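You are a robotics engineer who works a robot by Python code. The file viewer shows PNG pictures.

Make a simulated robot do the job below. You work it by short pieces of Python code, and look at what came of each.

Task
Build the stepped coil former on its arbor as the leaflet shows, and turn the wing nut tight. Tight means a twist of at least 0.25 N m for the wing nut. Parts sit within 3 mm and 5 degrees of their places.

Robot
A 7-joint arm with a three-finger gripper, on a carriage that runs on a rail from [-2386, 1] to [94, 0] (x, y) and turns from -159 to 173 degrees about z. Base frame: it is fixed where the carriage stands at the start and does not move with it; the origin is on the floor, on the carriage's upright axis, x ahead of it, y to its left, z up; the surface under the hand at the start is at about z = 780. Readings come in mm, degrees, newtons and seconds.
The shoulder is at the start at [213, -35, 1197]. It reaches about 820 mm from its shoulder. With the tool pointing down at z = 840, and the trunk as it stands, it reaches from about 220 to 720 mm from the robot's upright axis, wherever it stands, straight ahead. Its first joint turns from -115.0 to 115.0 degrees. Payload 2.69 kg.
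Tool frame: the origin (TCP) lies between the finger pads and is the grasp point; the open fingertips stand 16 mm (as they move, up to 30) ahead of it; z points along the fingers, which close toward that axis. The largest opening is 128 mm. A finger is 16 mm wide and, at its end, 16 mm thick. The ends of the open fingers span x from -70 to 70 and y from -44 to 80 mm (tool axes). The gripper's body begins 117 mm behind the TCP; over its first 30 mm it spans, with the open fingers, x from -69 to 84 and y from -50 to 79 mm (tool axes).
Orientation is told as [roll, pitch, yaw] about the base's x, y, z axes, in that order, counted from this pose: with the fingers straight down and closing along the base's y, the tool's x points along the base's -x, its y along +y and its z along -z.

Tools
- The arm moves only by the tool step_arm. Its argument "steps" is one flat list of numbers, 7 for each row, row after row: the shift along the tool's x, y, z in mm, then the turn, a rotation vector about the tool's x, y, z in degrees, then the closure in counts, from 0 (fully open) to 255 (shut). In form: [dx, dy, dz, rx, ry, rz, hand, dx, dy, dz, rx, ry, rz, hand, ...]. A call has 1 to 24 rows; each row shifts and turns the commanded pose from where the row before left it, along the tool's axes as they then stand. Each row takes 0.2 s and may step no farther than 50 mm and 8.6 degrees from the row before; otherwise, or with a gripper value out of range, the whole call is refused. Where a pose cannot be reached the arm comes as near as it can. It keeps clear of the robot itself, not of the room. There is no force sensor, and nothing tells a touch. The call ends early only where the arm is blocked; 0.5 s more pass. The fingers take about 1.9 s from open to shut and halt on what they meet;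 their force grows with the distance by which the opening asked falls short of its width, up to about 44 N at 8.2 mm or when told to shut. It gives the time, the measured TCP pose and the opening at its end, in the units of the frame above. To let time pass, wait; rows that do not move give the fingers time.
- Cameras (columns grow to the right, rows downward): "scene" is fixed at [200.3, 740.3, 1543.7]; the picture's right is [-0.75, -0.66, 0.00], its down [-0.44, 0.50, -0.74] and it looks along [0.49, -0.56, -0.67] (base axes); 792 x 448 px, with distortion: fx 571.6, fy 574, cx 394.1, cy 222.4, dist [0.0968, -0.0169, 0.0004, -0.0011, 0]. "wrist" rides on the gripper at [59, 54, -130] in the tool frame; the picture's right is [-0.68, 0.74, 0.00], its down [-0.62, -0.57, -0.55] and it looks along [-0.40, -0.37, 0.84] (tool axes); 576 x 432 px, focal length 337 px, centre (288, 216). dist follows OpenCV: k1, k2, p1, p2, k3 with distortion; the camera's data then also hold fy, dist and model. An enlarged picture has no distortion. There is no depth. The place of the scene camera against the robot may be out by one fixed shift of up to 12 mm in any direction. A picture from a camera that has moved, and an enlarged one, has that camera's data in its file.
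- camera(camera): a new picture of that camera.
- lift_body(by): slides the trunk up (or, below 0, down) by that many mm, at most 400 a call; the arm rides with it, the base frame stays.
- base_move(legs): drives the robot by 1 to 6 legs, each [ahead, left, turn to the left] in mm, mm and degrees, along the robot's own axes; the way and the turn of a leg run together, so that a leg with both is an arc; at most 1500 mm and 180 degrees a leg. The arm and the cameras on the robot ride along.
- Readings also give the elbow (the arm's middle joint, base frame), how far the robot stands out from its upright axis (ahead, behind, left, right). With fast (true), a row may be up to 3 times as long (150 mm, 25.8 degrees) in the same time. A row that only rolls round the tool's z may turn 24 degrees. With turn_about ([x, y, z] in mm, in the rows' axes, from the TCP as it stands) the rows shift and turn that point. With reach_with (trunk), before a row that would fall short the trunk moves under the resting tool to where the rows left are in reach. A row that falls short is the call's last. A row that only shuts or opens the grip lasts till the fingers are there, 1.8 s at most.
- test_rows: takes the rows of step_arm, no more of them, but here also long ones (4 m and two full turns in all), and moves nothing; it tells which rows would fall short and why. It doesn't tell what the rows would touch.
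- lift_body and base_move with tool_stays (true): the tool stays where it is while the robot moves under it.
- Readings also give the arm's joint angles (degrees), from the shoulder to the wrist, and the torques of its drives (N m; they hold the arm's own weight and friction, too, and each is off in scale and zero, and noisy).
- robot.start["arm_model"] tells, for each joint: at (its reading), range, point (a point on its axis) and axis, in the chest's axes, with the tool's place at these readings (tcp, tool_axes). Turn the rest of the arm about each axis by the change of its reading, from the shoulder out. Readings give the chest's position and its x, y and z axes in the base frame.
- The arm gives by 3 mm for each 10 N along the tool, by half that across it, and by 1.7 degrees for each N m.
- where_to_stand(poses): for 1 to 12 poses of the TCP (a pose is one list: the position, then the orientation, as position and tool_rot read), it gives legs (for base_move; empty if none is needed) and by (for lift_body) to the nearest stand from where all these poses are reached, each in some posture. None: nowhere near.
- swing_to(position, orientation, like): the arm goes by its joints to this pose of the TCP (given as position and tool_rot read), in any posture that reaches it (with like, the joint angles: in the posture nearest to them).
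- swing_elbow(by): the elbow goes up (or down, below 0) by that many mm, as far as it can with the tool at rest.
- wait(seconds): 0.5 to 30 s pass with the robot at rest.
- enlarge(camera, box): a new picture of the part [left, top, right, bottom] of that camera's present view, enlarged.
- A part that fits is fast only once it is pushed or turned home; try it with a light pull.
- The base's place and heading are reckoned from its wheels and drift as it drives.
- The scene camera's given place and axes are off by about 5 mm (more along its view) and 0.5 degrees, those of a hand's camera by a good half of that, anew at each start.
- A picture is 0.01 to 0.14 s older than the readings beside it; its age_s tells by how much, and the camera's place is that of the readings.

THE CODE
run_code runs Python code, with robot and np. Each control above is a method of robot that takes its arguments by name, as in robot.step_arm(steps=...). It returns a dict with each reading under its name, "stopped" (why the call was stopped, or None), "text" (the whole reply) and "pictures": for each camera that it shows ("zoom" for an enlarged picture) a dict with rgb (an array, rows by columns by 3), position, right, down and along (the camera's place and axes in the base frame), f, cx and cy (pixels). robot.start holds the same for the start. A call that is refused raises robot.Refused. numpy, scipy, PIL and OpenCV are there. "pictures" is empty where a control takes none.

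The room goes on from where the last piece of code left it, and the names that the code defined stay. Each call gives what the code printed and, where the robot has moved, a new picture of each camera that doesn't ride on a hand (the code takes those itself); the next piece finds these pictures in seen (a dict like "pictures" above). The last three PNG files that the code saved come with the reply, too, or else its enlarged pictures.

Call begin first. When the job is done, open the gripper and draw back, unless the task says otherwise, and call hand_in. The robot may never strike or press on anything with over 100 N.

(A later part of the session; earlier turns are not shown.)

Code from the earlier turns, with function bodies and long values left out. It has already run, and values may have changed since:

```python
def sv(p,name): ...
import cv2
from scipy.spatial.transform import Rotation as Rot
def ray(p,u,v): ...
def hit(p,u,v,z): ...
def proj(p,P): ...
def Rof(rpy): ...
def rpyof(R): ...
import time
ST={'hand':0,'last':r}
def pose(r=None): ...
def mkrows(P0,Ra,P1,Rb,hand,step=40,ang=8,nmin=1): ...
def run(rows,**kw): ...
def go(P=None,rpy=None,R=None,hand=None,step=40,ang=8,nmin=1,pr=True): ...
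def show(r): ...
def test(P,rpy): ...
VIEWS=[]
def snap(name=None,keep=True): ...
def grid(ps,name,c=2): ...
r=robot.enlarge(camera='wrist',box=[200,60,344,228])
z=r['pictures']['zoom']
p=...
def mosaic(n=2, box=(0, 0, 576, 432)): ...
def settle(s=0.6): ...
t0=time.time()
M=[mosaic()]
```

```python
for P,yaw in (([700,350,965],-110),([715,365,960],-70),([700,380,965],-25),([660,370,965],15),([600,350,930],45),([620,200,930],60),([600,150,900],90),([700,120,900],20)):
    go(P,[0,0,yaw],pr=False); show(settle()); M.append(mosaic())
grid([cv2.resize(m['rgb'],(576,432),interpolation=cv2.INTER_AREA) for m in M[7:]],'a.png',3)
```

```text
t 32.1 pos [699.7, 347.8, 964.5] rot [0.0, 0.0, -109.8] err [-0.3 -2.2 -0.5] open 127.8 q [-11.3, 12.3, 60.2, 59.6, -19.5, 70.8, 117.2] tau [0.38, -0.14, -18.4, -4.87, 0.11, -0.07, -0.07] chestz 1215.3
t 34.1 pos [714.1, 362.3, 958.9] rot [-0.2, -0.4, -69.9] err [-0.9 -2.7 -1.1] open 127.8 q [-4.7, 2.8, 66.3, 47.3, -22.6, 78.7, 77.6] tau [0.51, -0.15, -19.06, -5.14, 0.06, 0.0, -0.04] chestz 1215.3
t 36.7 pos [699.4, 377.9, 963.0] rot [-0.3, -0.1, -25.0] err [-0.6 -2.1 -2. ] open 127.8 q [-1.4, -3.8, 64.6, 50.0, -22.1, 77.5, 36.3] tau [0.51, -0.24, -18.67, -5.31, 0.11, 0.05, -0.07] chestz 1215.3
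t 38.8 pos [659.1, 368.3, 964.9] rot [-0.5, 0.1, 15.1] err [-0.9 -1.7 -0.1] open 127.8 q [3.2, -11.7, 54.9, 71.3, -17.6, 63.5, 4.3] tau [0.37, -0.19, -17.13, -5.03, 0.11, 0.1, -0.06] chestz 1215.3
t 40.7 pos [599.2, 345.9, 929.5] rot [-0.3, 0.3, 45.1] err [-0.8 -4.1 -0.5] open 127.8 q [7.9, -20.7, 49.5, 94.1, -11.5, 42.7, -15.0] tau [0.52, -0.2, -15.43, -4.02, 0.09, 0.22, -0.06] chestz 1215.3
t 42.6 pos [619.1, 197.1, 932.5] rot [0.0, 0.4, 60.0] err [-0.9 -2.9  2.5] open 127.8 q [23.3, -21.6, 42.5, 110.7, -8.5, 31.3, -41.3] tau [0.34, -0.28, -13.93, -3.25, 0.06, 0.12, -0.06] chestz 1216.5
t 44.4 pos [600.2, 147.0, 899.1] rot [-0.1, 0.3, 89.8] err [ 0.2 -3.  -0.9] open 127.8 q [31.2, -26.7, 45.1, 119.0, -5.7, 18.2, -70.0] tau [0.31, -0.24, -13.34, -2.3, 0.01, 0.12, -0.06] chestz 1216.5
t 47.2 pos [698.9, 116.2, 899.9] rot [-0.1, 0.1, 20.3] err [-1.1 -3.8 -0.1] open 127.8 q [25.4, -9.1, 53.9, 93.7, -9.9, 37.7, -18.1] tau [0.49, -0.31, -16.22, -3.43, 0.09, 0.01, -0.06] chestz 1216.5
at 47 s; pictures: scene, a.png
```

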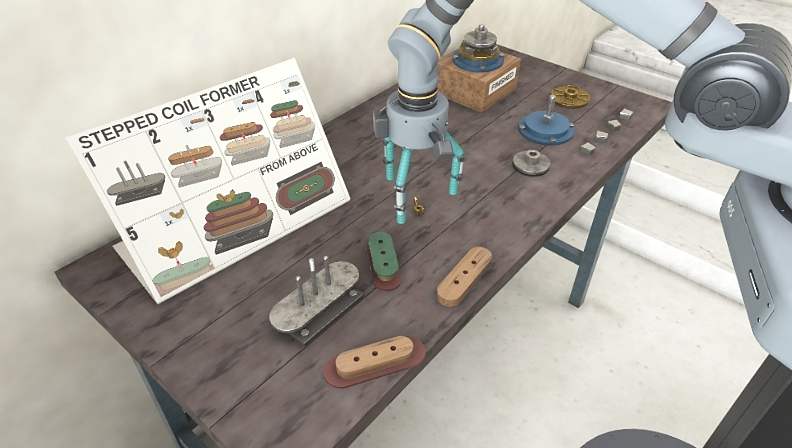

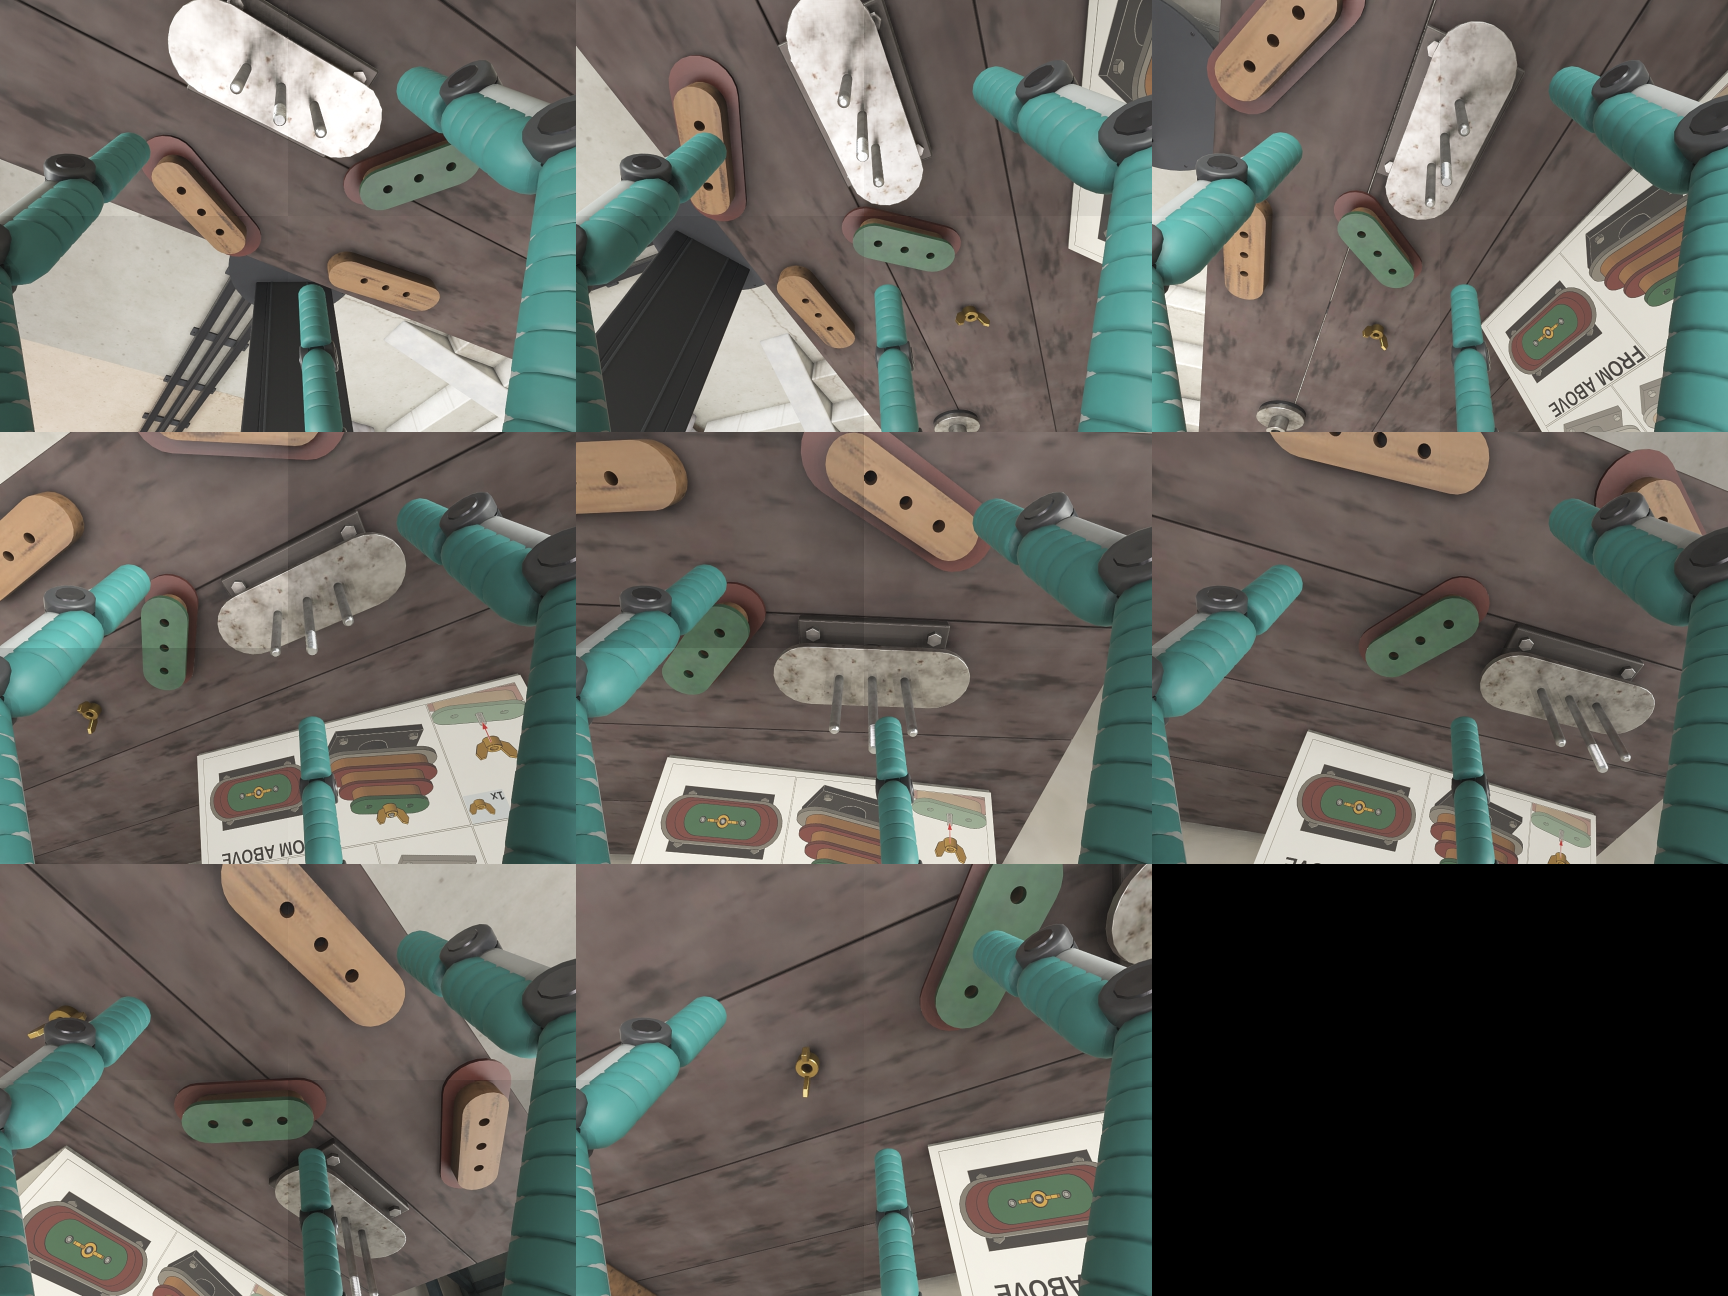

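```python
from scipy.optimize import least_squares
from scipy import ndimage as ndi, sparse
def camR(p):
    U,_,Vt=np.linalg.svd(np.stack([p['right'],p['down'],p['along']],1)); return U@Vt
def withpose(p,C,R):
    q=dict(p); q['position']=np.array(C); q['right'],q['down'],q['along']=R[:,0],R[:,1],R[:,2]; return q
def dark_ellipses(p,amin=40,amax=6000):
    g=p['rgb'].astype(np.float32).max(2); g=cv2.GaussianBlur(g,(0,0),0.6)
    out=[]
    k=int(p['f']/674*22)*2+1
    bg=cv2.morphologyEx(g,cv2.MORPH_CLOSE,cv2.getStructuringElement(cv2.MORPH_ELLIPSE,(k,k)))
    ratio=g/np.maximum(bg,1)
    up=3; ru=cv2.resize(ratio,None,fx=up,fy=up,interpolation=cv2.INTER_CUBIC)
    cs,_=cv2.findContours((ru<0.66).astype('uint8'),cv2.RETR_LIST,cv2.CHAIN_APPROX_NONE)
    for c in cs:
        a=cv2.contourArea(c)/up**2
        if a<amin or a>amax: continue
        (x,y),(w,h),an=cv2.fitEllipse(c)
        if abs(np.pi*w*h/4/up**2/a-1)<0.03 and min(w,h)/max(w,h)>0.4:
            out.append(((x+.5)/up,(y+.5)/up,w/up,h/up))
    return out
H0={}
for n,c,an,z in (('plain',(571.7,134),-82.9,798),('red',(571.5,365),-119.1,801),('green',(707.6,196.7),141.9,805)):
    for k in (-1,0,1): H0[(n,k)]=np.array([c[0]+k*30*np.cos(np.radians(an)),c[1]+k*30*np.sin(np.radians(an)),z])
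obs=[]
for i,m in enumerate(M):
    E=dark_ellipses(m); m['E']=E
    for key,P in H0.items():
        if (P-m['position'])@m['along']<50: continue
        uv=proj(m,P)[0]
        if not E: continue
        d=[np.hypot(*(hit(m,e[0],e[1],P[2])-P)[:2]) for e in E]; j=int(np.argmin(d))
        if d[j]<13: obs.append((i,key,E[j]))
def tri(ps,uvs):
    A=np.zeros((3,3));b=np.zeros(3)
    for p,uv in zip(ps,uvs):
        o,d=ray(p,uv[0],uv[1]); Q=np.eye(3)-np.outer(d,d); A+=Q;b+=Q@o
    return np.linalg.solve(A,b)
for key in H0:
    o=[x for x in obs if x[1]==key]
    P=tri([M[x[0]] for x in o],[x[2] for x in o])
    print(key,len(o),P.round(1),[(x[0],np.linalg.norm(proj(M[x[0]],P)[0]-x[2][:2]).round(1)) for x in o])
```

```text
('plain', -1) 10 [558.2 168.3 798.1] [(3, np.float64(7.5)), (5, np.float64(3.5)), (6, np.float64(6.7)), (7, np.float64(3.8)), (8, np.float64(1.4)), (9, np.float64(3.3)), (10, np.float64(6.2)), (11, np.float64(8.5)), (12, np.float64(7.7)), (13, np.float64(5.9))]
('plain', 0) 7 [560.9 138.2 797.6] [(3, np.float64(8.4)), (6, np.float64(6.6)), (7, np.float64(3.5)), (8, np.float64(1.6)), (10, np.float64(7.3)), (12, np.float64(6.8)), (13, np.float64(5.2))]
('plain', 1) 1 [ 542.3   86.1 1076.6] [(13, np.float64(0.1))]
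('red', -1) 3 [581.4 400.6 800.3] [(0, np.float64(2.9)), (11, np.float64(4.2)), (13, np.float64(1.1))]
('red', 0) 3 [566.4 374.4 800.5] [(0, np.float64(3.3)), (11, np.float64(4.6)), (13, np.float64(1.1))]
('red', 1) 3 [551.2 347.2 801.4] [(1, np.float64(3.0)), (11, np.float64(2.9)), (13, np.float64(1.3))]
('green', -1) 12 [722.7 185.7 806.5] [(2, np.float64(4.0)), (3, np.float64(3.8)), (4, np.float64(2.0)), (5, np.float64(5.0)), (7, np.float64(5.8)), (8, np.float64(2.6)), (9, np.float64(3.0)), (10, np.float64(3.1)), (11, np.float64(5.4)), (12, np.float64(3.9)), (13, np.float64(4.1)), (14, np.float64(0.7))]
('green', 0) 10 [699.5 204.4 806.5] [(2, np.float64(3.3)), (3, np.float64(3.6)), (4, np.float64(2.6)), (7, np.float64(5.9)), (8, np.float64(2.9)), (9, np.float64(3.5)), (10, np.float64(3.1)), (11, np.float64(4.8)), (12, np.float64(3.8)), (13, np.float64(3.8))]
('green', 1) 11 [676.1 223.4 806.5] [(2, np.float64(3.4)), (3, np.float64(3.8)), (4, np.float64(2.9)), (7, np.float64(5.7)), (8, np.float64(2.9)), (9, np.float64(3.6)), (10, np.float64(3.3)), (11, np.float64(4.9)), (12, np.float64(4.2)), (13, np.float64(3.9)), (14, np.float64(1.0))]
at 47 s; pictures: none, as the robot has not moved
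```

```python
H0={}
for n,c,an,z in (('plain',(560.9,138.2),-84.5,798),('red',(566.4,374.4),-119.5,801),('green',(699.5,204.4),141,806.5)):
    for k in (-1,0,1): H0[(n,k)]=np.array([c[0]+k*30*np.cos(np.radians(an)),c[1]+k*30*np.sin(np.radians(an)),z])
obs=[]
for i,m in enumerate(M):
    E=m['E']
    for key,P in H0.items():
        if not E: continue
        d=[np.hypot(*(hit(m,e[0],e[1],P[2])-P)[:2]) for e in E]; j=int(np.argmin(d))
        if d[j]<9: obs.append((i,key,E[j]))
# SIFT tracks
sift=cv2.SIFT_create(contrastThreshold=0.012)
def fingermask(m):
    hsv=cv2.cvtColor(m['rgb'].astype('uint8'),cv2.COLOR_RGB2HSV)
    return ((hsv[...,0]>78)&(hsv[...,0]<100)&(hsv[...,1]>60))
fm=np.mean([fingermask(m) for m in M],0)>0.5
fm=cv2.dilate(fm.astype('uint8'),np.ones((61,61),np.uint8))
KP=[]
for m in M:
    mk=(1-fm)*255; mk[428:436,:]=0; mk[:,572:580]=0
    k,d=sift.detectAndCompute(cv2.cvtColor(m['rgb'].astype('uint8'),cv2.COLOR_RGB2GRAY),mk.astype('uint8'))
    KP.append((np.array([x.pt for x in k])+0.25,d,np.array([x.size for x in k])))
pairs=[]
bf=cv2.BFMatcher()
for i in range(len(M)):
    for j in range(i+1,len(M)):
        for a,b in bf.knnMatch(KP[i][1],KP[j][1],k=2):
            if a.distance<0.7*b.distance and KP[i][2][a.queryIdx]<14:
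                u,v=KP[i][0][a.queryIdx],KP[j][0][a.trainIdx]
                P=tri([M[i],M[j]],[u,v])
                if 770<P[2]<1100 and 480<P[0]<1150 and (P-M[i]['position'])@M[i]['along']>100 and np.linalg.norm(proj(M[i],P)[0]-u)<9 and np.linalg.norm(proj(M[j],P)[0]-v)<9:
                    pairs.append(((i,a.queryIdx),(j,a.trainIdx)))
par={}
def find(a):
    while par.setdefault(a,a)!=a: a=par[a]
    return a
for a,b in pairs: par[find(a)]=find(b)
tr={}
for a in list(par): tr.setdefault(find(a),[]).append(a)
tracks=[[(i,KP[i][0][k]) for i,k in t] for t in tr.values() if len(set(i for i,k in t))==len(t) and len(t)>=3]
print(len(pairs),len(tracks),np.bincount([i for t in tracks for i,_ in t]))
```

```text
9017 976 [199 298 398 469 387 265 207 190 236 416 417 356 300 179 134]
at 47 s; pictures: none, as the robot has not moved
```

```python
keys=list(H0)
alltr=[[(x[0],np.array(x[2][:2])) for x in obs if x[1]==k] for k in keys]+tracks
wts=[3.0]*len(keys)+[1.0]*len(tracks)
def BA(M,alltr,wts,C0=None):
    nV=len(M);nP=len(alltr)
    Cn=np.array([m['position'] for m in M]);Rn=np.array([camR(m) for m in M])
    P0=np.array([tri([M[i] for i,_ in t],[u for _,u in t]) for t in alltr])
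    vi=np.array([i for t in alltr for i,_ in t]);pi=np.array([j for j,t in enumerate(alltr) for _ in t]);uv=np.array([u for t in alltr for _,u in t]);w=np.array(wts)[pi]
    F=np.array([m['f'] for m in M])[vi];CC=np.array([[m['cx'],m['cy']] for m in M])[vi]
    def unpack(x):
        he=x[:6];d=x[6:6+6*nV].reshape(nV,6);P=x[6+6*nV:].reshape(nP,3)
        R=Rot.from_rotvec(d[:,3:]/300).as_matrix()@Rn@Rot.from_rotvec(he[3:]/300).as_matrix()
        C=Cn+Rn@he[:3]+d[:,:3]
        return he,d,P,C,R
    def res(x):
        he,d,P,C,R=unpack(x)
        c=np.einsum('nji,nj->ni',R[vi],P[pi]-C[vi])
        e=(c[:,:2]/c[:,2:]*F[:,None]+CC-uv)*w[:,None]/0.5
        n=np.linalg.norm(e,axis=1,keepdims=True)+1e-9
        e=e*np.sqrt(4*np.log1p(n**2/4))/n
        return np.r_[e.ravel(),(d/[.8,.8,.8,.6,.6,.6]).ravel(),he/5]
    n=len(vi);J=sparse.lil_matrix((2*n+6*nV+6,6+6*nV+3*nP),dtype=int)
    for k in range(n):
        J[2*k:2*k+2,:6]=1;J[2*k:2*k+2,6+6*vi[k]:12+6*vi[k]]=1;J[2*k:2*k+2,6+6*nV+3*pi[k]:9+6*nV+3*pi[k]]=1
    for k in range(6*nV): J[2*n+k,6+k]=1
    for k in range(6): J[2*n+6*nV+k,k]=1
    from scipy.optimize._numdiff import approx_derivative,group_columns
    from scipy.sparse.linalg import spsolve
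    J=J.tocsr();g=group_columns(J)
    x=np.r_[np.zeros(6+6*nV),P0.ravel()];lam=1e-3;f0=res(x)
    for it in range(60):
        Jm=approx_derivative(res,x,method='2-point',abs_step=1e-4,sparsity=(J,g))
        H=(Jm.T@Jm).tocsc();gr=Jm.T@f0
        while True:
            dx=-spsolve(H+lam*sparse.eye(len(x)),gr);f1=res(x+dx)
            if f1@f1<f0@f0 or lam>1e6: break
            lam*=10
        done=f0@f0-f1@f1<1e-2; x=x+dx;f0=f1;lam=max(lam/10,1e-5)
        if done:break
    he,d,P,C,R=unpack(x)
    c=np.einsum('nji,nj->ni',R[vi],P[pi]-C[vi]);e=np.linalg.norm(c[:,:2]/c[:,2:]*F[:,None]+CC-uv,axis=1)
    print('it',it,'median err',np.median(e),'holes',np.median(e[w>2]) if (w>2).any() else None)
    return he,d,P,C,R,e,pi
he,dv,PP,CC_,RR_,ee,pi_=BA(M,alltr,wts)
np.set_printoptions(suppress=True,linewidth=160)
print('he',he[:3].round(2),np.degrees(he[3:]/300).round(3))
print(np.c_[dv[:,:3],np.degrees(dv[:,3:]/300)].round(2))
for k,P in zip(keys,PP): print(k,P.round(2))
zz=PP[9:,2]; print(np.median(zz[(zz<785)]),np.median(zz[(zz>800)&(zz<830)&(PP[9:,0]<760)&(PP[9:,1]>270)&(PP[9:,0]>670)]))
```

```text
it 46 median err 0.17585391655414284 holes 0.04459787907194666
he [ 0.39  2.88 -3.4 ] [-0.066  0.323  0.139]
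[[ 0.1   0.06  0.37 -0.05 -0.04  0.04]
 [-0.03 -0.09  0.48  0.11 -0.01 -0.06]
 [ 0.24 -0.1  -0.13 -0.06  0.05  0.11]
 [ 0.52  0.81 -0.36  0.04  0.04 -0.04]
 [ 0.19  0.35 -1.1  -0.    0.01 -0.03]
 [ 0.02 -0.2  -0.76  0.06 -0.01  0.01]
 [ 0.49 -0.24  1.07 -0.03  0.02 -0.03]
 [-0.22  0.63 -0.36 -0.02 -0.01 -0.01]
 [-0.26 -0.09 -0.56  0.06  0.06 -0.05]
 [-0.6  -1.    0.25 -0.02 -0.01  0.09]
 [ 0.38  0.11  0.41 -0.   -0.09 -0.01]
 [-0.14  0.69 -0.13 -0.03  0.    0.05]
 [-0.47 -0.5   0.88  0.04  0.07  0.06]
 [ 0.39 -0.31 -0.16  0.   -0.06 -0.  ]
 [-0.29  0.25  0.19  0.02 -0.07 -0.11]]
('plain', -1) [559.72 168.87 802.97]
('plain', 0) [562.22 139.03 802.99]
('plain', 1) [564.68 109.2  803.02]
('red', -1) [580.58 401.45 807.02]
('red', 0) [565.71 375.45 807.02]
('red', 1) [550.84 349.45 807.01]
('green', -1) [723.8  187.23 811.96]
('green', 0) [700.55 206.05 811.95]
('green', 1) [677.27 224.91 811.98]
784.5891511943643 821.0384359836378
at 47 s; pictures: none, as the robot has not moved
```

```python
# nominal camera in tool, from the mean of readings
cn=np.mean([m['tR'].T@(m['position']-m['tp']) for m in M],0)
Rn_=Rot.from_matrix([m['tR'].T@camR(m) for m in M]).mean().as_matrix()
print(cn,Rn_)
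off=Rn_@he[:3]; print('offset in tool',off)
dz=off[2]   # remove the unobservable part
PPg=PP+[0,0,dz]; CCg=CC_+[0,0,dz]
Rct=Rn_@Rot.from_rotvec(he[3:]/300).as_matrix(); Cct=cn+[off[0],off[1],0]
heT=Rn_.T@np.array([off[0],off[1],0]); heR=Rot.from_rotvec(he[3:]/300).as_matrix()
MV=[withpose(m,C,R) for m,C,R in zip(M,CCg,RR_)]
def tcp_of(p):
    R=camR(p)@Rct.T; return p['position']-R@Cct,R
for m in MV:
    P,R=tcp_of(m)
    print('true-cmd',(P-m['cmd'][0]).round(2),np.degrees(Rot.from_matrix(R@m['cmd'][1].T).as_rotvec()).round(2),' true-read',(P-m['tp']).round(2),np.degrees(Rot.from_matrix(R@m['tR'].T).as_rotvec()).round(2))
HP=dict(zip(keys,PPg[:9]))
Q=PPg[9:]
tb=Q[(Q[:,2]<784)&(Q[:,2]>776)&(Q[:,0]<860)]
f=least_squares(lambda a:a[0]+a[1]*(tb[:,0]-700)+a[2]*(tb[:,1]-250)-tb[:,2],[780,0,0],loss='cauchy',f_scale=.3); print('table',f.x,len(tb))
pl=Q[(Q[:,2]>812)&(Q[:,2]<821)&(Q[:,0]<760)&(Q[:,0]>670)&(Q[:,1]>270)]; print(len(pl),np.median(pl[:,2]),pl.min(0),pl.max(0))
def rect(p,c,z,half=(60,100),s=4):
    xs=c[0]+(np.arange(int(2*half[0]*s))+.5)/s-half[0]; ys=c[1]-((np.arange(int(2*half[1]*s))+.5)/s-half[1])
    X,Y=np.meshgrid(xs,ys); uv=proj(p,np.c_[X.ravel(),Y.ravel(),np.full(X.size,z)]).astype('float32')-0.5
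    return cv2.remap(p['rgb'].astype('uint8'),uv[:,0].reshape(X.shape),uv[:,1].reshape(X.shape),cv2.INTER_CUBIC)
grid([rect(MV[i],(713,360),816.6,(50,95)) for i in (1,2,10,11)],'a.png',4)
```

```text
[  58.65227309   54.40809321 -129.21702568] [[-0.67646574 -0.61573752 -0.4040562 ]
 [ 0.73647403 -0.56533475 -0.37148704]
 [ 0.0003115  -0.54887515  0.83590428]]
offset in tool [-0.66382357 -0.07650534 -4.42599844]
true-cmd [ 3.47 -2.4  -1.59] [-0.18  0.04  0.18]  true-read [ 1.97 -0.2  -1.19] [ 0.03  0.11 -0.02]
true-cmd [ 1.86 -2.28 -0.96] [-0.12  0.24  0.08]  true-read [ 2.16 -0.58 -1.26] [ 0.13 -0.02 -0.02]
true-cmd [ 0.47 -2.74 -1.25] [ 0.17  0.05 -0.  ]  true-read [-0.23  0.76  0.95] [ 0.07 -0.12 -0.1 ]
true-cmd [ 0.88 -2.29 -0.52] [-0.07  0.15  0.1 ]  true-read [ 1.58  1.01 -0.22] [ 0.05  0.08 -0.  ]
true-cmd [ 0.37 -2.    0.27] [-0.09  0.07 -0.03]  true-read [-0.23  0.8   0.27] [-0.    0.02  0.07]
true-cmd [ 0.35 -1.7  -0.06] [-0.05 -0.07 -0.05]  true-read [ 1.55  1.5  -1.16] [-0.    0.14  0.05]
true-cmd [ 1.7  -0.73  0.21] [0.01 0.05 0.17]  true-read [ 1.6   1.07 -0.99] [0.01 0.05 0.07]
true-cmd [ 0.61 -1.15 -0.94] [0.02 0.04 0.18]  true-read [ 0.91  1.05 -0.44] [ 0.02  0.04 -0.02]
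true-cmd [ 0.25 -1.78 -0.19] [-0.3  -0.01  0.05]  true-read [1.15 0.92 0.91] [ 0.15 -0.06 -0.05]
true-cmd [ 0.9  -1.71 -1.08] [-0.24  0.05  0.04]  true-read [1.5  0.39 0.92] [0.07 0.02 0.04]
true-cmd [ 0.25 -2.65 -0.51] [-0.48  0.1   0.21]  true-read [ 1.15 -0.95 -0.41] [0.03 0.13 0.11]
true-cmd [ 1.32 -4.19  0.15] [-0.44  0.13  0.06]  true-read [ 2.12 -0.09  0.65] [-0.02  0.13 -0.04]
true-cmd [-0.08 -2.93  3.03] [-0.28  0.16 -0.01]  true-read [ 0.82 -0.03  0.53] [ 0.06 -0.04 -0.01]
true-cmd [ 1.46 -2.63  0.36] [-0.23 -0.18 -0.17]  true-read [1.26 0.37 1.26] [ 0.07 -0.08  0.03]
true-cmd [-0.52 -3.04  0.21] [-0.13  0.03  0.2 ]  true-read [0.58 0.76 0.31] [-0.   -0.03 -0.1 ]
table [780.68571208  -0.00001745   0.00033646] 229
370 816.6140086385544 [684.20128167 271.50585889 815.12652337] [746.69974321 443.56673013 818.48718319]
at 47 s; pictures: a.png
```

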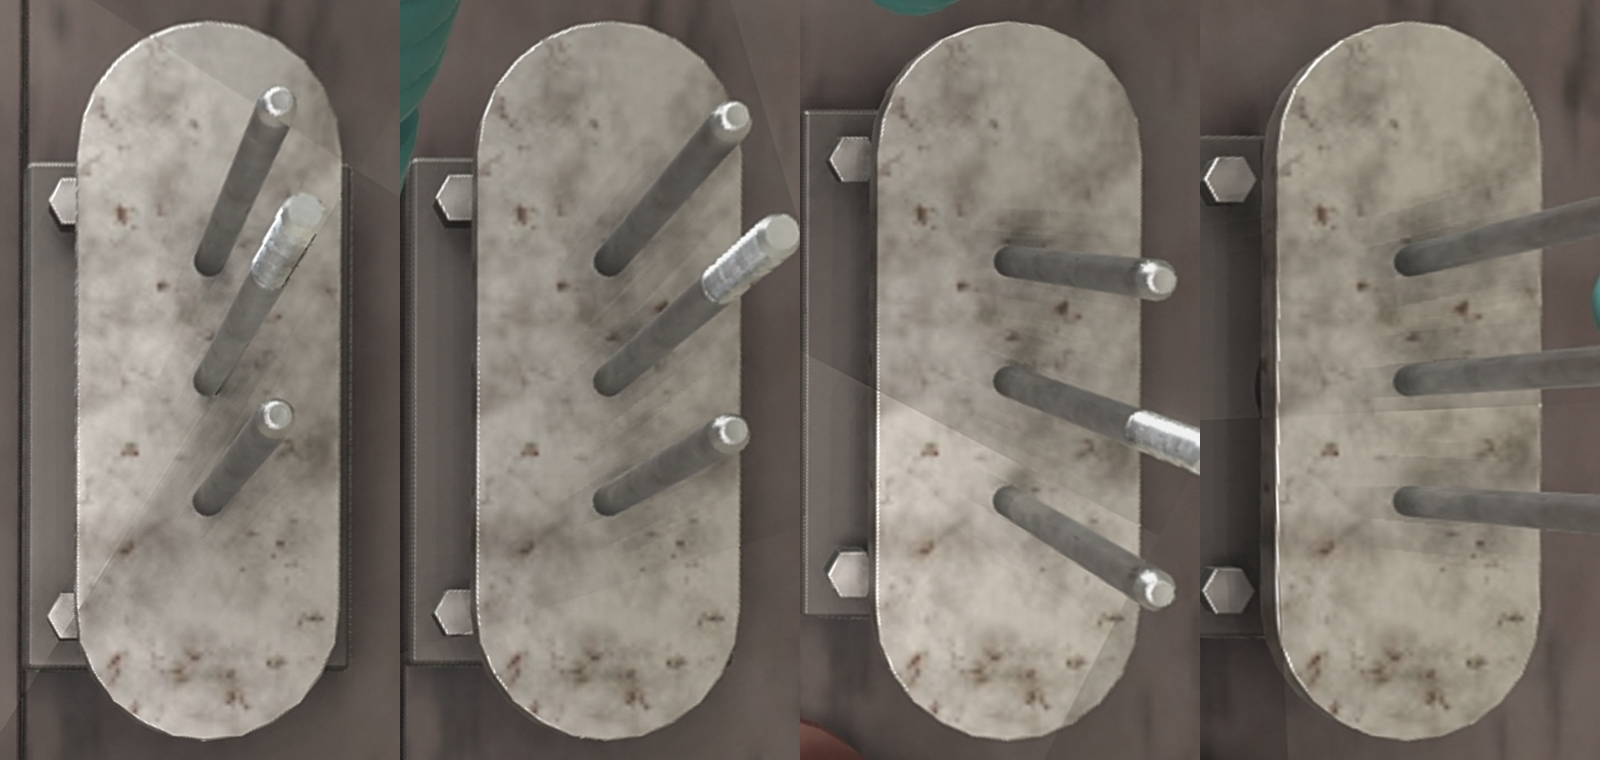

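```python
def unrect(u,v,c=(713,360),z=816.6,half=(50,95),s=4): return np.array([c[0]+u/s-half[0],c[1]-(v/s-half[1]),z])
for nm,pts in dict(pinA={1:(279,102),2:(333,117),10:(357.5,279)},stud={1:(304,212),2:(379,232)},pinB={1:(276.5,414),2:(331,432),10:(356,590)}).items():
    print(nm,tri([MV[i] for i in pts],[proj(MV[i],unrect(*pts[i]))[0] for i in pts]).round(2))
def rect2(p,c,an,z,half=(95,45),s=5):
    a=np.radians(an);ex=np.array([np.cos(a),np.sin(a)]);ey=np.array([-np.sin(a),np.cos(a)])
    X,Y=np.meshgrid((np.arange(int(2*half[0]*s))+.5)/s-half[0],half[1]-(np.arange(int(2*half[1]*s))+.5)/s)
    W=np.array(c[:2])+X.reshape(-1,1)*ex+Y.reshape(-1,1)*ey
    uv=proj(p,np.c_[W,np.full(X.size,z)]).astype('float32')-0.5
    return cv2.remap(p['rgb'].astype('uint8'),uv[:,0].reshape(X.shape),uv[:,1].reshape(X.shape),cv2.INTER_CUBIC)
B={}
for n in('plain','red','green'):
    d=HP[(n,1)]-HP[(n,-1)]; B[n]=(HP[(n,0)],np.degrees(np.arctan2(d[1],d[0]))); print(n,B[n],np.linalg.norm(d))
grid([rect2(MV[13],*B['plain'],B['plain'][0][2]),rect2(MV[6],*B['plain'],B['plain'][0][2]),
      rect2(MV[11],*B['red'],B['red'][0][2]),rect2(MV[7],*B['red'],784.7),
      rect2(MV[2],*B['green'],B['green'][0][2]),rect2(MV[5],*B['green'],784.7)],'a.png',2)
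```

```text
pinA [715.29 390.02 880.34]
stud [715.46 360.61 896.72]
pinB [714.91 330.08 880.34]
plain (array([562.22212488, 139.0309252 , 798.5622105 ]), np.float64(-85.24361542034717)) 59.87675595965727
red (array([565.71231455, 375.45365078, 802.5937566 ]), np.float64(-119.77199291007902)) 59.90449219933537
green (array([700.55334206, 206.05325846, 807.52142852]), np.float64(140.9996557980765)) 59.87265215519734
at 47 s; pictures: a.png
```

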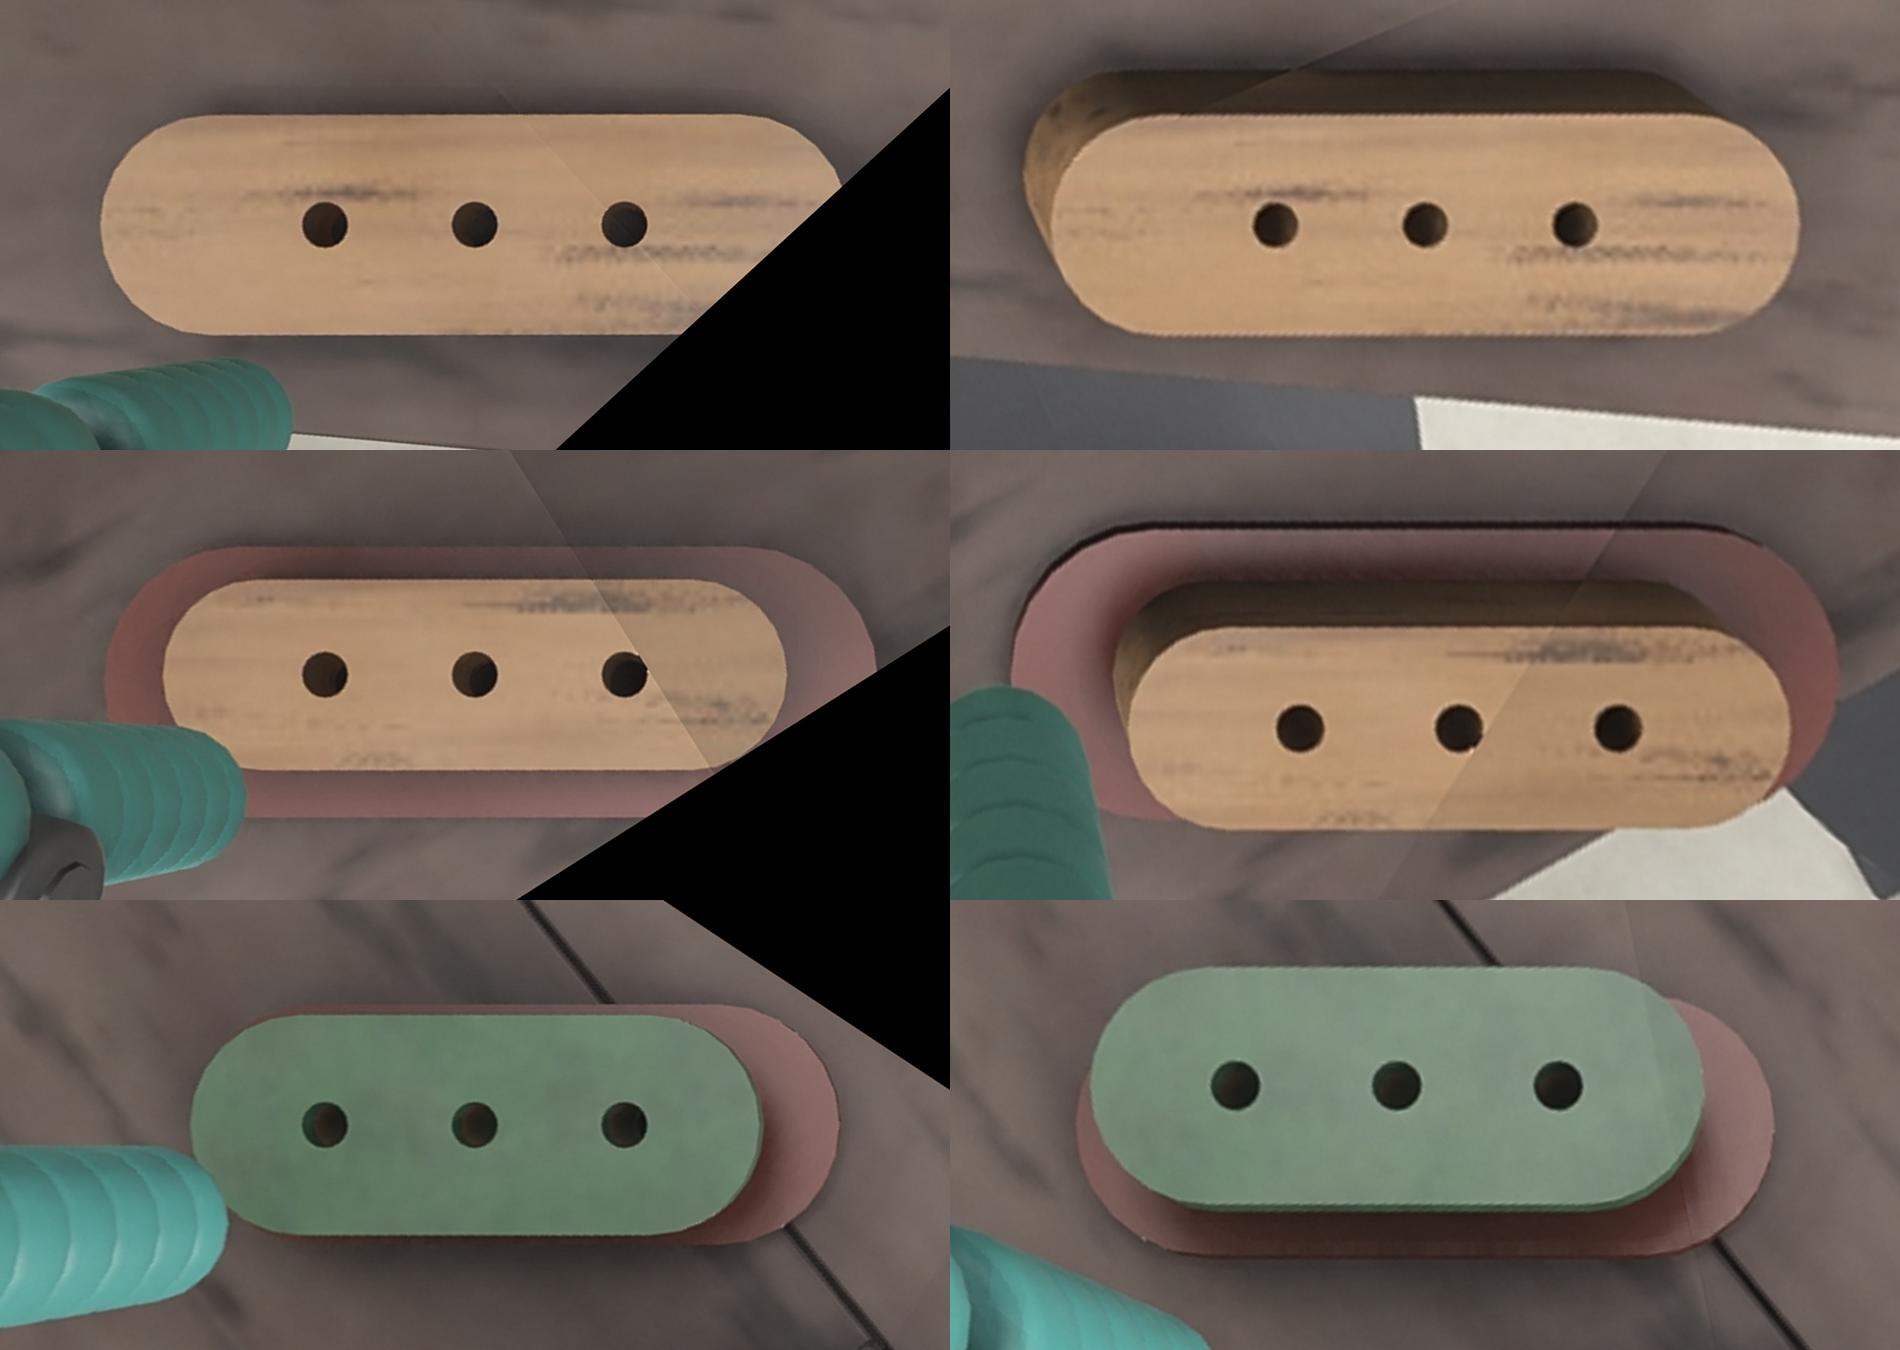

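```python
FV={}
for h in (0,70,100,128,144,190,215):
    r=go(hand=h,pr=False); r=settle(0.5)
    FV[h]=(mosaic(2,(96,40,480,328)),r['opening'])
def toolcam(p): return withpose(p,Cct,Rct)
def finger_pts(R,ztip,a,fil=3.0,L=14):
    c=np.array([R*np.cos(np.radians(a)),R*np.sin(np.radians(a))]);t=np.linspace(0,2*np.pi,72,endpoint=False);out=[]
    for rr,zz in [(8-fil+fil*np.cos(b),ztip-fil+fil*np.sin(b)) for b in np.linspace(0,np.pi/2,6)]+[(8,ztip-L)]:
        out.append(np.c_[c[0]+rr*np.cos(t),c[1]+rr*np.sin(t),np.full(72,zz)])
    return np.vstack(out)
ims=[]
for h,(m,op) in FV.items():
    im=m['rgb'].astype('uint8').copy(); zt=16 if h==0 else 28
    for a in (90,210,330):
        uv=proj(toolcam(m),finger_pts(op/2+8,zt,a))
        cv2.polylines(im,[np.round((cv2.convexHull(uv.astype('float32'))-.5)*8).astype('int32')],True,(255,0,0),1,cv2.LINE_AA,3)
    ims.append(im); print(h,op,m['tiles'][0])
grid([ims[0],ims[3],ims[4],ims[6]],'a.png')
```

```text
0 127.8 (1010.9, 576.0, 528.0)
70 92.9 (1010.9, 576.0, 528.0)
100 78.0 (1010.9, 576.0, 528.0)
128 64.2 (1010.9, 576.0, 528.0)
144 55.7 (1010.9, 576.0, 528.0)
190 32.8 (1010.9, 576.0, 528.0)
215 20.0 (1010.9, 576.0, 528.0)
at 56 s; pictures: scene
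```

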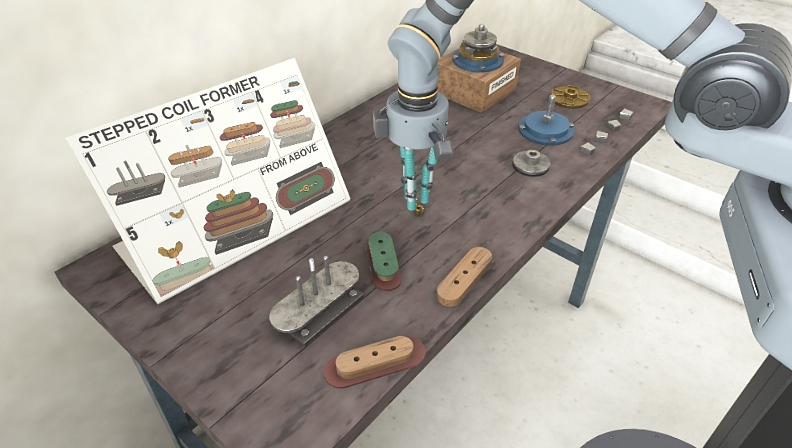

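View /workdir/runs/start0/a.png

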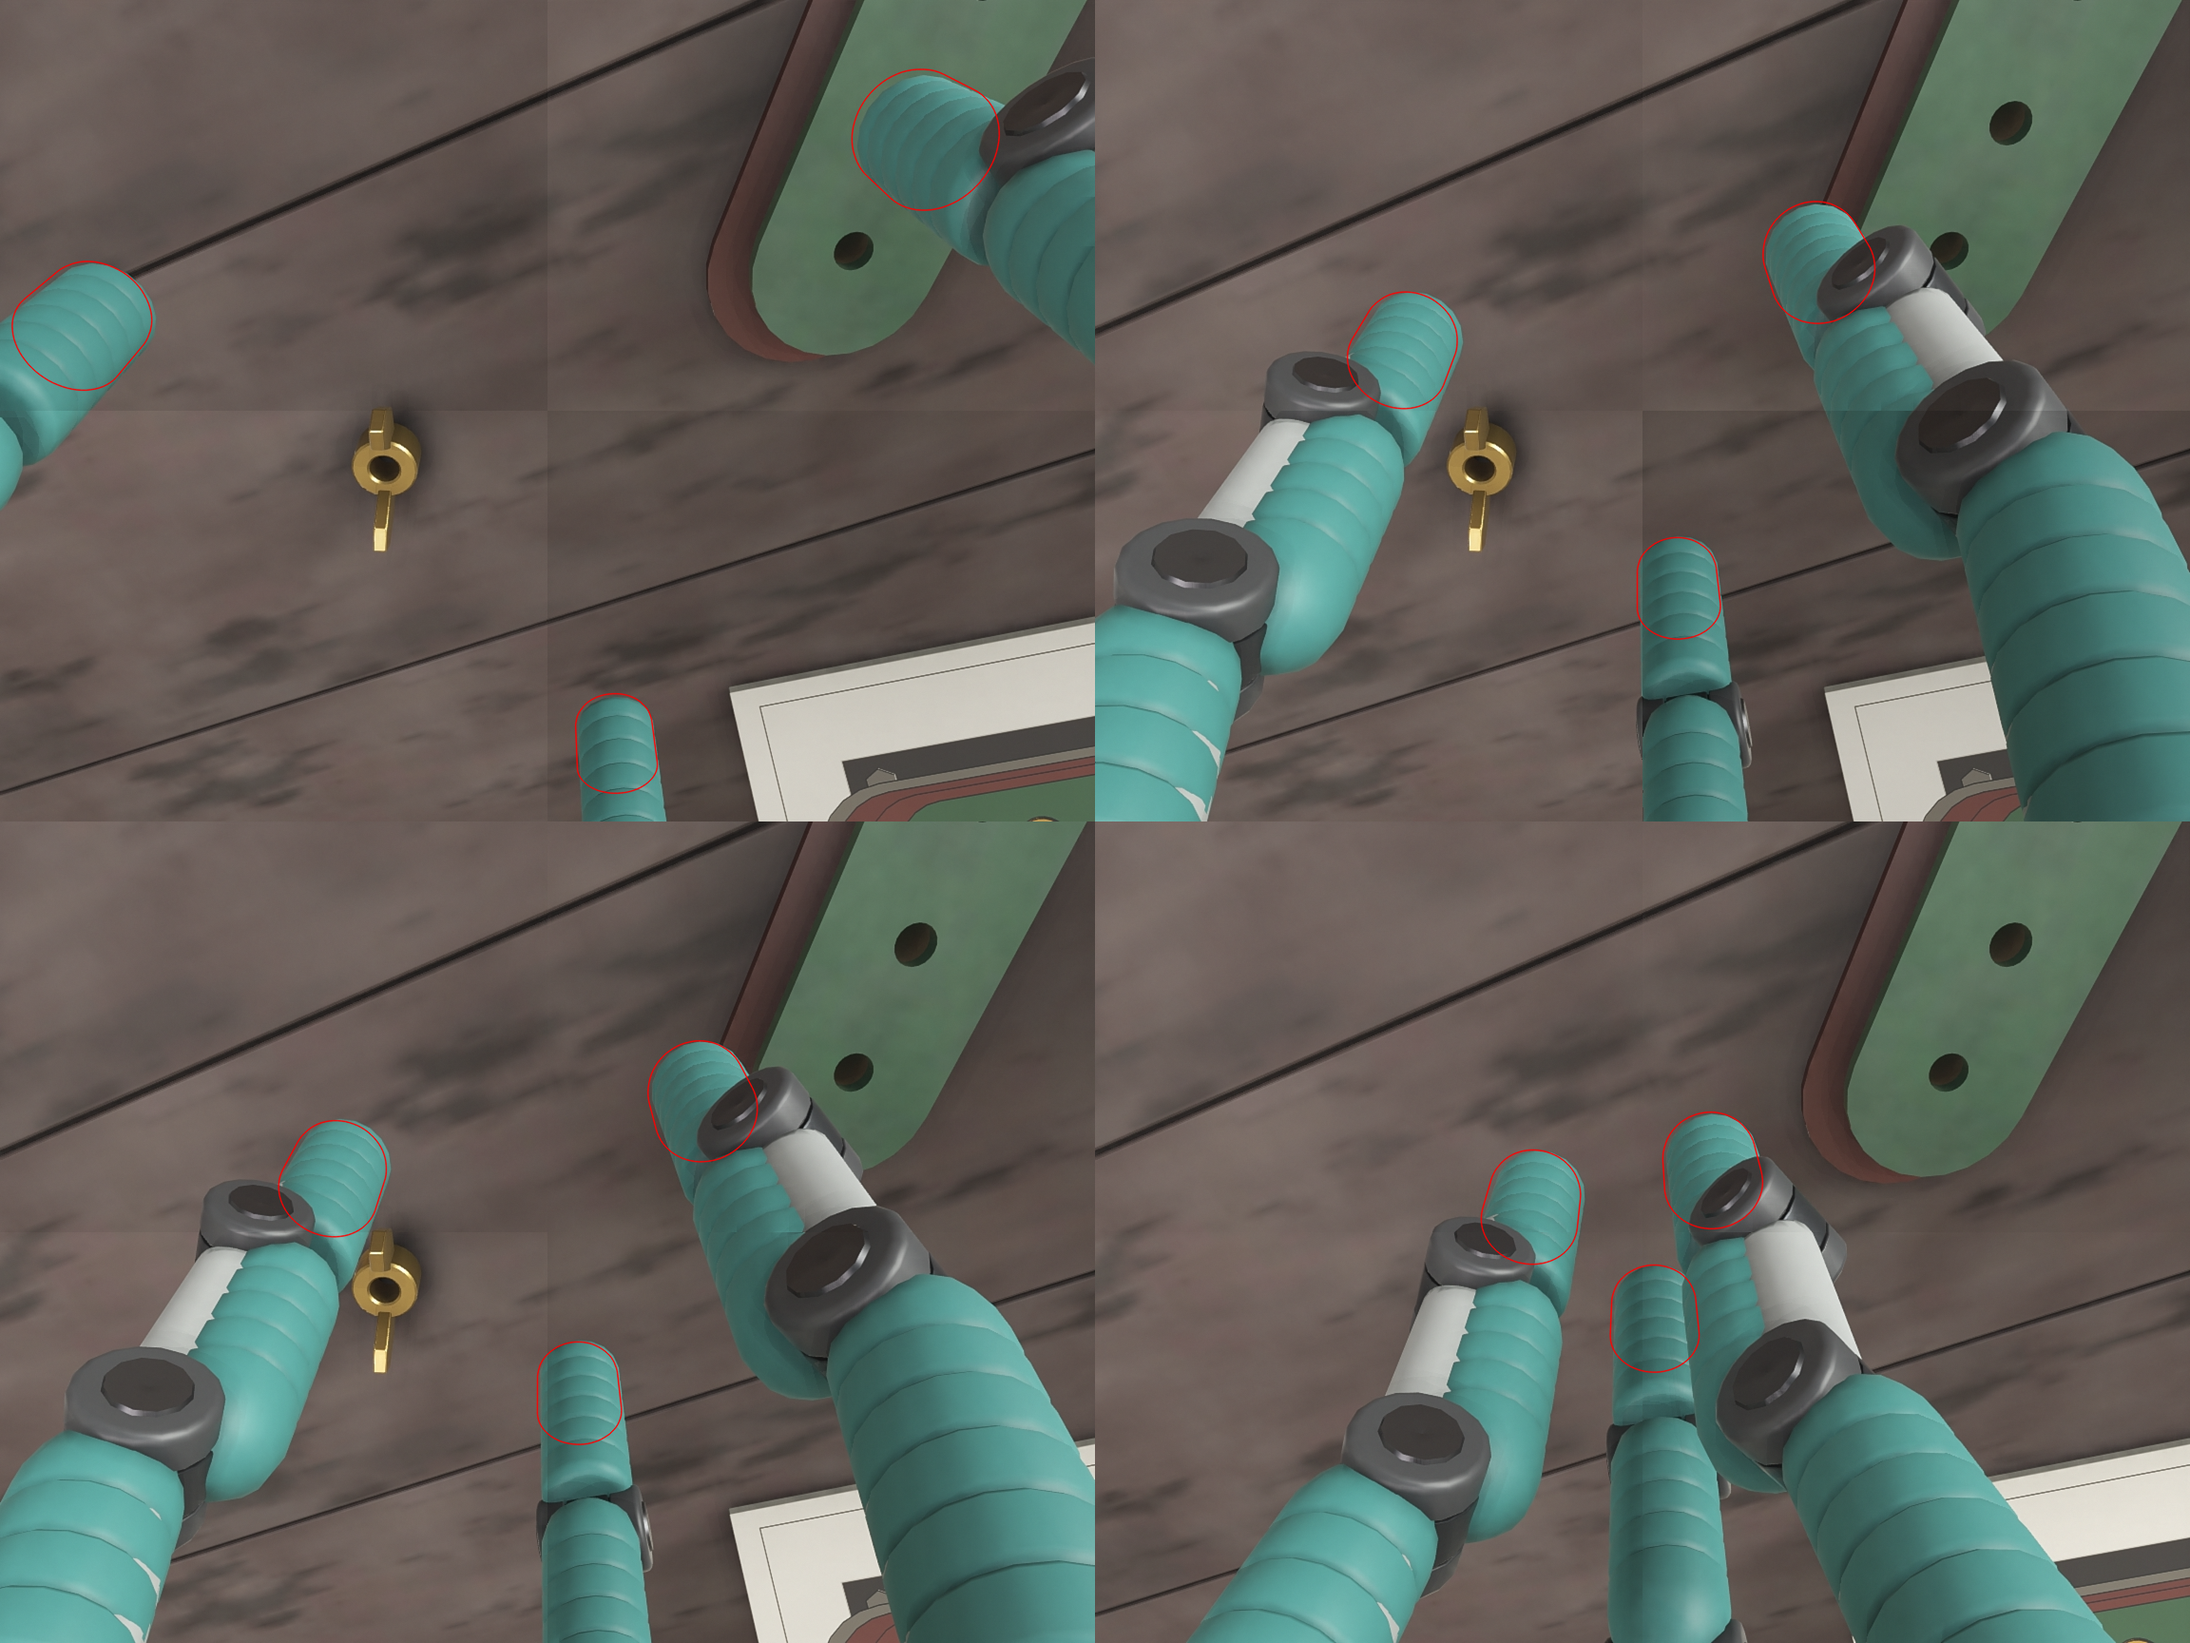

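```python
def teal(m):
    a=m['rgb'].astype(float); return ((a[...,2]-a[...,0])/(a.sum(2)+1)>0.07)
def sdist_hull(uv,pts):
    from scipy.spatial import ConvexHull
    h=ConvexHull(uv).equations
    return (pts@h[:,:2].T+h[:,2]).max(1)
FD=[]
for h,(m,op) in FV.items():
    cs,_=cv2.findContours(teal(m).astype('uint8'),cv2.RETR_EXTERNAL,cv2.CHAIN_APPROX_NONE); pts=np.vstack([c[:,0] for c in cs])+.5
    zt=16 if h==0 else 28
    for a in (90,210,330):
        uv=proj(toolcam(m),finger_pts(op/2+8,zt,a)); d=sdist_hull(uv,pts)
        c=np.array([np.cos(np.radians(a)),np.sin(np.radians(a))])*(op/2+8)
        t0_,t1_=proj(toolcam(m),[[*c,zt-3],[*c,zt-10]]); ax=(t0_-t1_)/np.linalg.norm(t0_-t1_)
        s=(np.abs(d)<16)&((pts-t0_)@ax>-12)
        FD.append((h,a,pts[s]))
hs=list(FV)
def fres(x):
    out=[]
    for h,a,pts in FD:
        m,op=FV[h]; P=finger_pts(op/2+8+x[3],x[4+hs.index(h)],a+x[2])+[x[0],x[1],0]
        out.append(sdist_hull(proj(toolcam(m),P),pts)+.5)
    return np.concatenate(out)
fit=least_squares(fres,[0,0,0,0,16]+[28]*6,loss='cauchy',f_scale=1,diff_step=None,x_scale=1)
print(fit.x.round(2),np.median(np.abs(fit.fun)),[FV[h][1] for h in hs])
```

```text
[-0.93  0.1   0.21  0.06 15.81 25.42 27.68 29.13 29.46 29.53 28.71] 0.44672383616273237 [127.8, 92.9, 78.0, 64.2, 55.7, 32.8, 20.0]
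at 56 s; pictures: none, as the robot has not moved
```

```python
# check of the roll axis
A=np.vstack([np.c_[m['tR'][:2,:2],np.eye(2)] for m in MV]); b=np.concatenate([(m['position']-m['tp']-m['tR'][:,2]*Cct[2])[:2] for m in MV])
print('Cct from readings',np.linalg.lstsq(A,b,rcond=None)[0].round(2),'old',Cct,'by fingers',Cct-[fit.x[0],fit.x[1],0])
Cct=Cct-[fit.x[0],fit.x[1],0]
# feature map
tl=[t for t in tr.values() if len(set(i for i,k in t))==len(t) and len(t)>=3]
terr=np.array([ee[pi_==j+9].max() for j in range(len(tl))])
def static(P):
    return not any(np.hypot(*(P[:2]-B[n][0][:2]))<95 and P[2]>782.5 and P[2]<812 for n in B) and np.hypot(P[0]-740,P[1]-50)>40
MAPP=[];MAPD=[]
for j,t in enumerate(tl):
    P=PPg[9+j]
    if terr[j]<1.2 and static(P):
        for i,k in t: MAPP.append(P);MAPD.append(KP[i][1][k])
MAPP=np.array(MAPP);MAPD=np.array(MAPD);print(len(MAPP))
def prior(p):
    R=camR(p); return withpose(p,p['position']+R@heT,R@heR)
def loc(p,pr=True):
    q=prior(p)
    mk=(1-cv2.dilate(teal(p).astype('uint8'),np.ones((15,15),np.uint8)))*255
    k,d=sift.detectAndCompute(cv2.cvtColor(p['rgb'].astype('uint8'),cv2.COLOR_RGB2GRAY),mk.astype('uint8'))
    pts=np.array([x.pt for x in k])+0.25
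    uv=proj(q,MAPP); front=(MAPP-q['position'])@q['along']>30
    from scipy.spatial import cKDTree
    T=cKDTree(pts); best={}
    for j,nb in enumerate(T.query_ball_point(uv,q['f']/674*10)):
        if not front[j]: continue
        for n in nb:
            dd=np.linalg.norm(d[n]-MAPD[j])
            if dd<230 and dd<best.get(n,(1e9,))[0]: best[n]=(dd,j)
    U=pts[list(best)];X=MAPP[[v[1] for v in best.values()]]
    R=camR(q);C=q['position']
    def mk_(x): return withpose(q,C+x[:3],Rot.from_rotvec(np.radians(x[3:])).as_matrix()@R)
    if len(U)<4:
        print('loc: too few'); q['n']=0; return q
    def rs(x):
        e=(proj(mk_(x),X)-U)/0.5; n=np.linalg.norm(e,axis=1,keepdims=True)+1e-9
        return np.r_[(e*np.sqrt(4*np.log1p(n**2/4))/n).ravel(),x[:3]/.55,x[3:]/.06]
    s=least_squares(rs,np.zeros(6)); o=mk_(s.x); e=np.linalg.norm(proj(o,X)-U,axis=1); o['n']=int((e<1.2).sum())
    if pr: print('loc n',o['n'],'/',len(U),'med',np.median(e).round(2),'corr',s.x.round(2))
    return o
def look(n=2,pr=True):
    v=loc(mosaic(n),pr); P,R=tcp_of(v); v['P'],v['R']=P,R
    if pr: print('TCP true',P.round(2),rpyof(R).round(2),'true-cmd',(P-ST['cmd'][0]).round(2))
    return v
def correct(v,Pt,Rt,**kw):
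    Pc,Rc=ST['cmd']; return go(Pc+(Pt-v['P']),R=Rt@v['R'].T@Rc,pr=False,**kw)
go(hand=70,pr=False)
c,an=B['plain']; Rg=Rof([0,0,an+180]); Pg=np.r_[c[:2],0]-Rg[:,1]*10+[0,0,813]
print(Pg)
go(Pg+[-1,2.4,87],R=Rg); go(Pg+[-1,2.4,35]); settle(); v=look(); sv(v,'a.png')
```

```text
Cct from readings [58.54 54.31  1.43  0.42] old [  57.98844952   54.33158787 -129.21702568] by fingers [  58.91863601   54.23281344 -129.21702568]
3355
[572.18768756 139.86011777 813.        ]
t 59.4 pos [569.7, 138.8, 899.9] rot [0.0, 0.4, 94.8] err [-1.5 -3.5 -0.1] open 92.7 q [34.3, -32.0, 43.0, 126.3, -4.6, 12.4, -70.9] tau [0.02, 0.19, -12.41, -1.96, 0.16, 0.2, -0.11] chestz 1216.5
t 60.2 pos [571.2, 138.8, 847.4] rot [0.1, 0.3, 94.6] err [ 0.  -3.5 -0.6] open 92.7 q [34.2, -31.7, 53.8, 123.0, -4.7, 4.0, -66.4] tau [1.23, -0.61, -13.49, -0.91, -0.01, 0.01, -0.06] chestz 1216.5
loc n 21 / 25 med 0.47 corr [-0.03  0.54 -0.55 -0.05 -0.01  0.1 ]
TCP true [571.31 140.07 848.61] [ 0.14  0.28 94.65] true-cmd [ 0.12 -2.19  0.61]
at 61 s; pictures: scene, a.png
```

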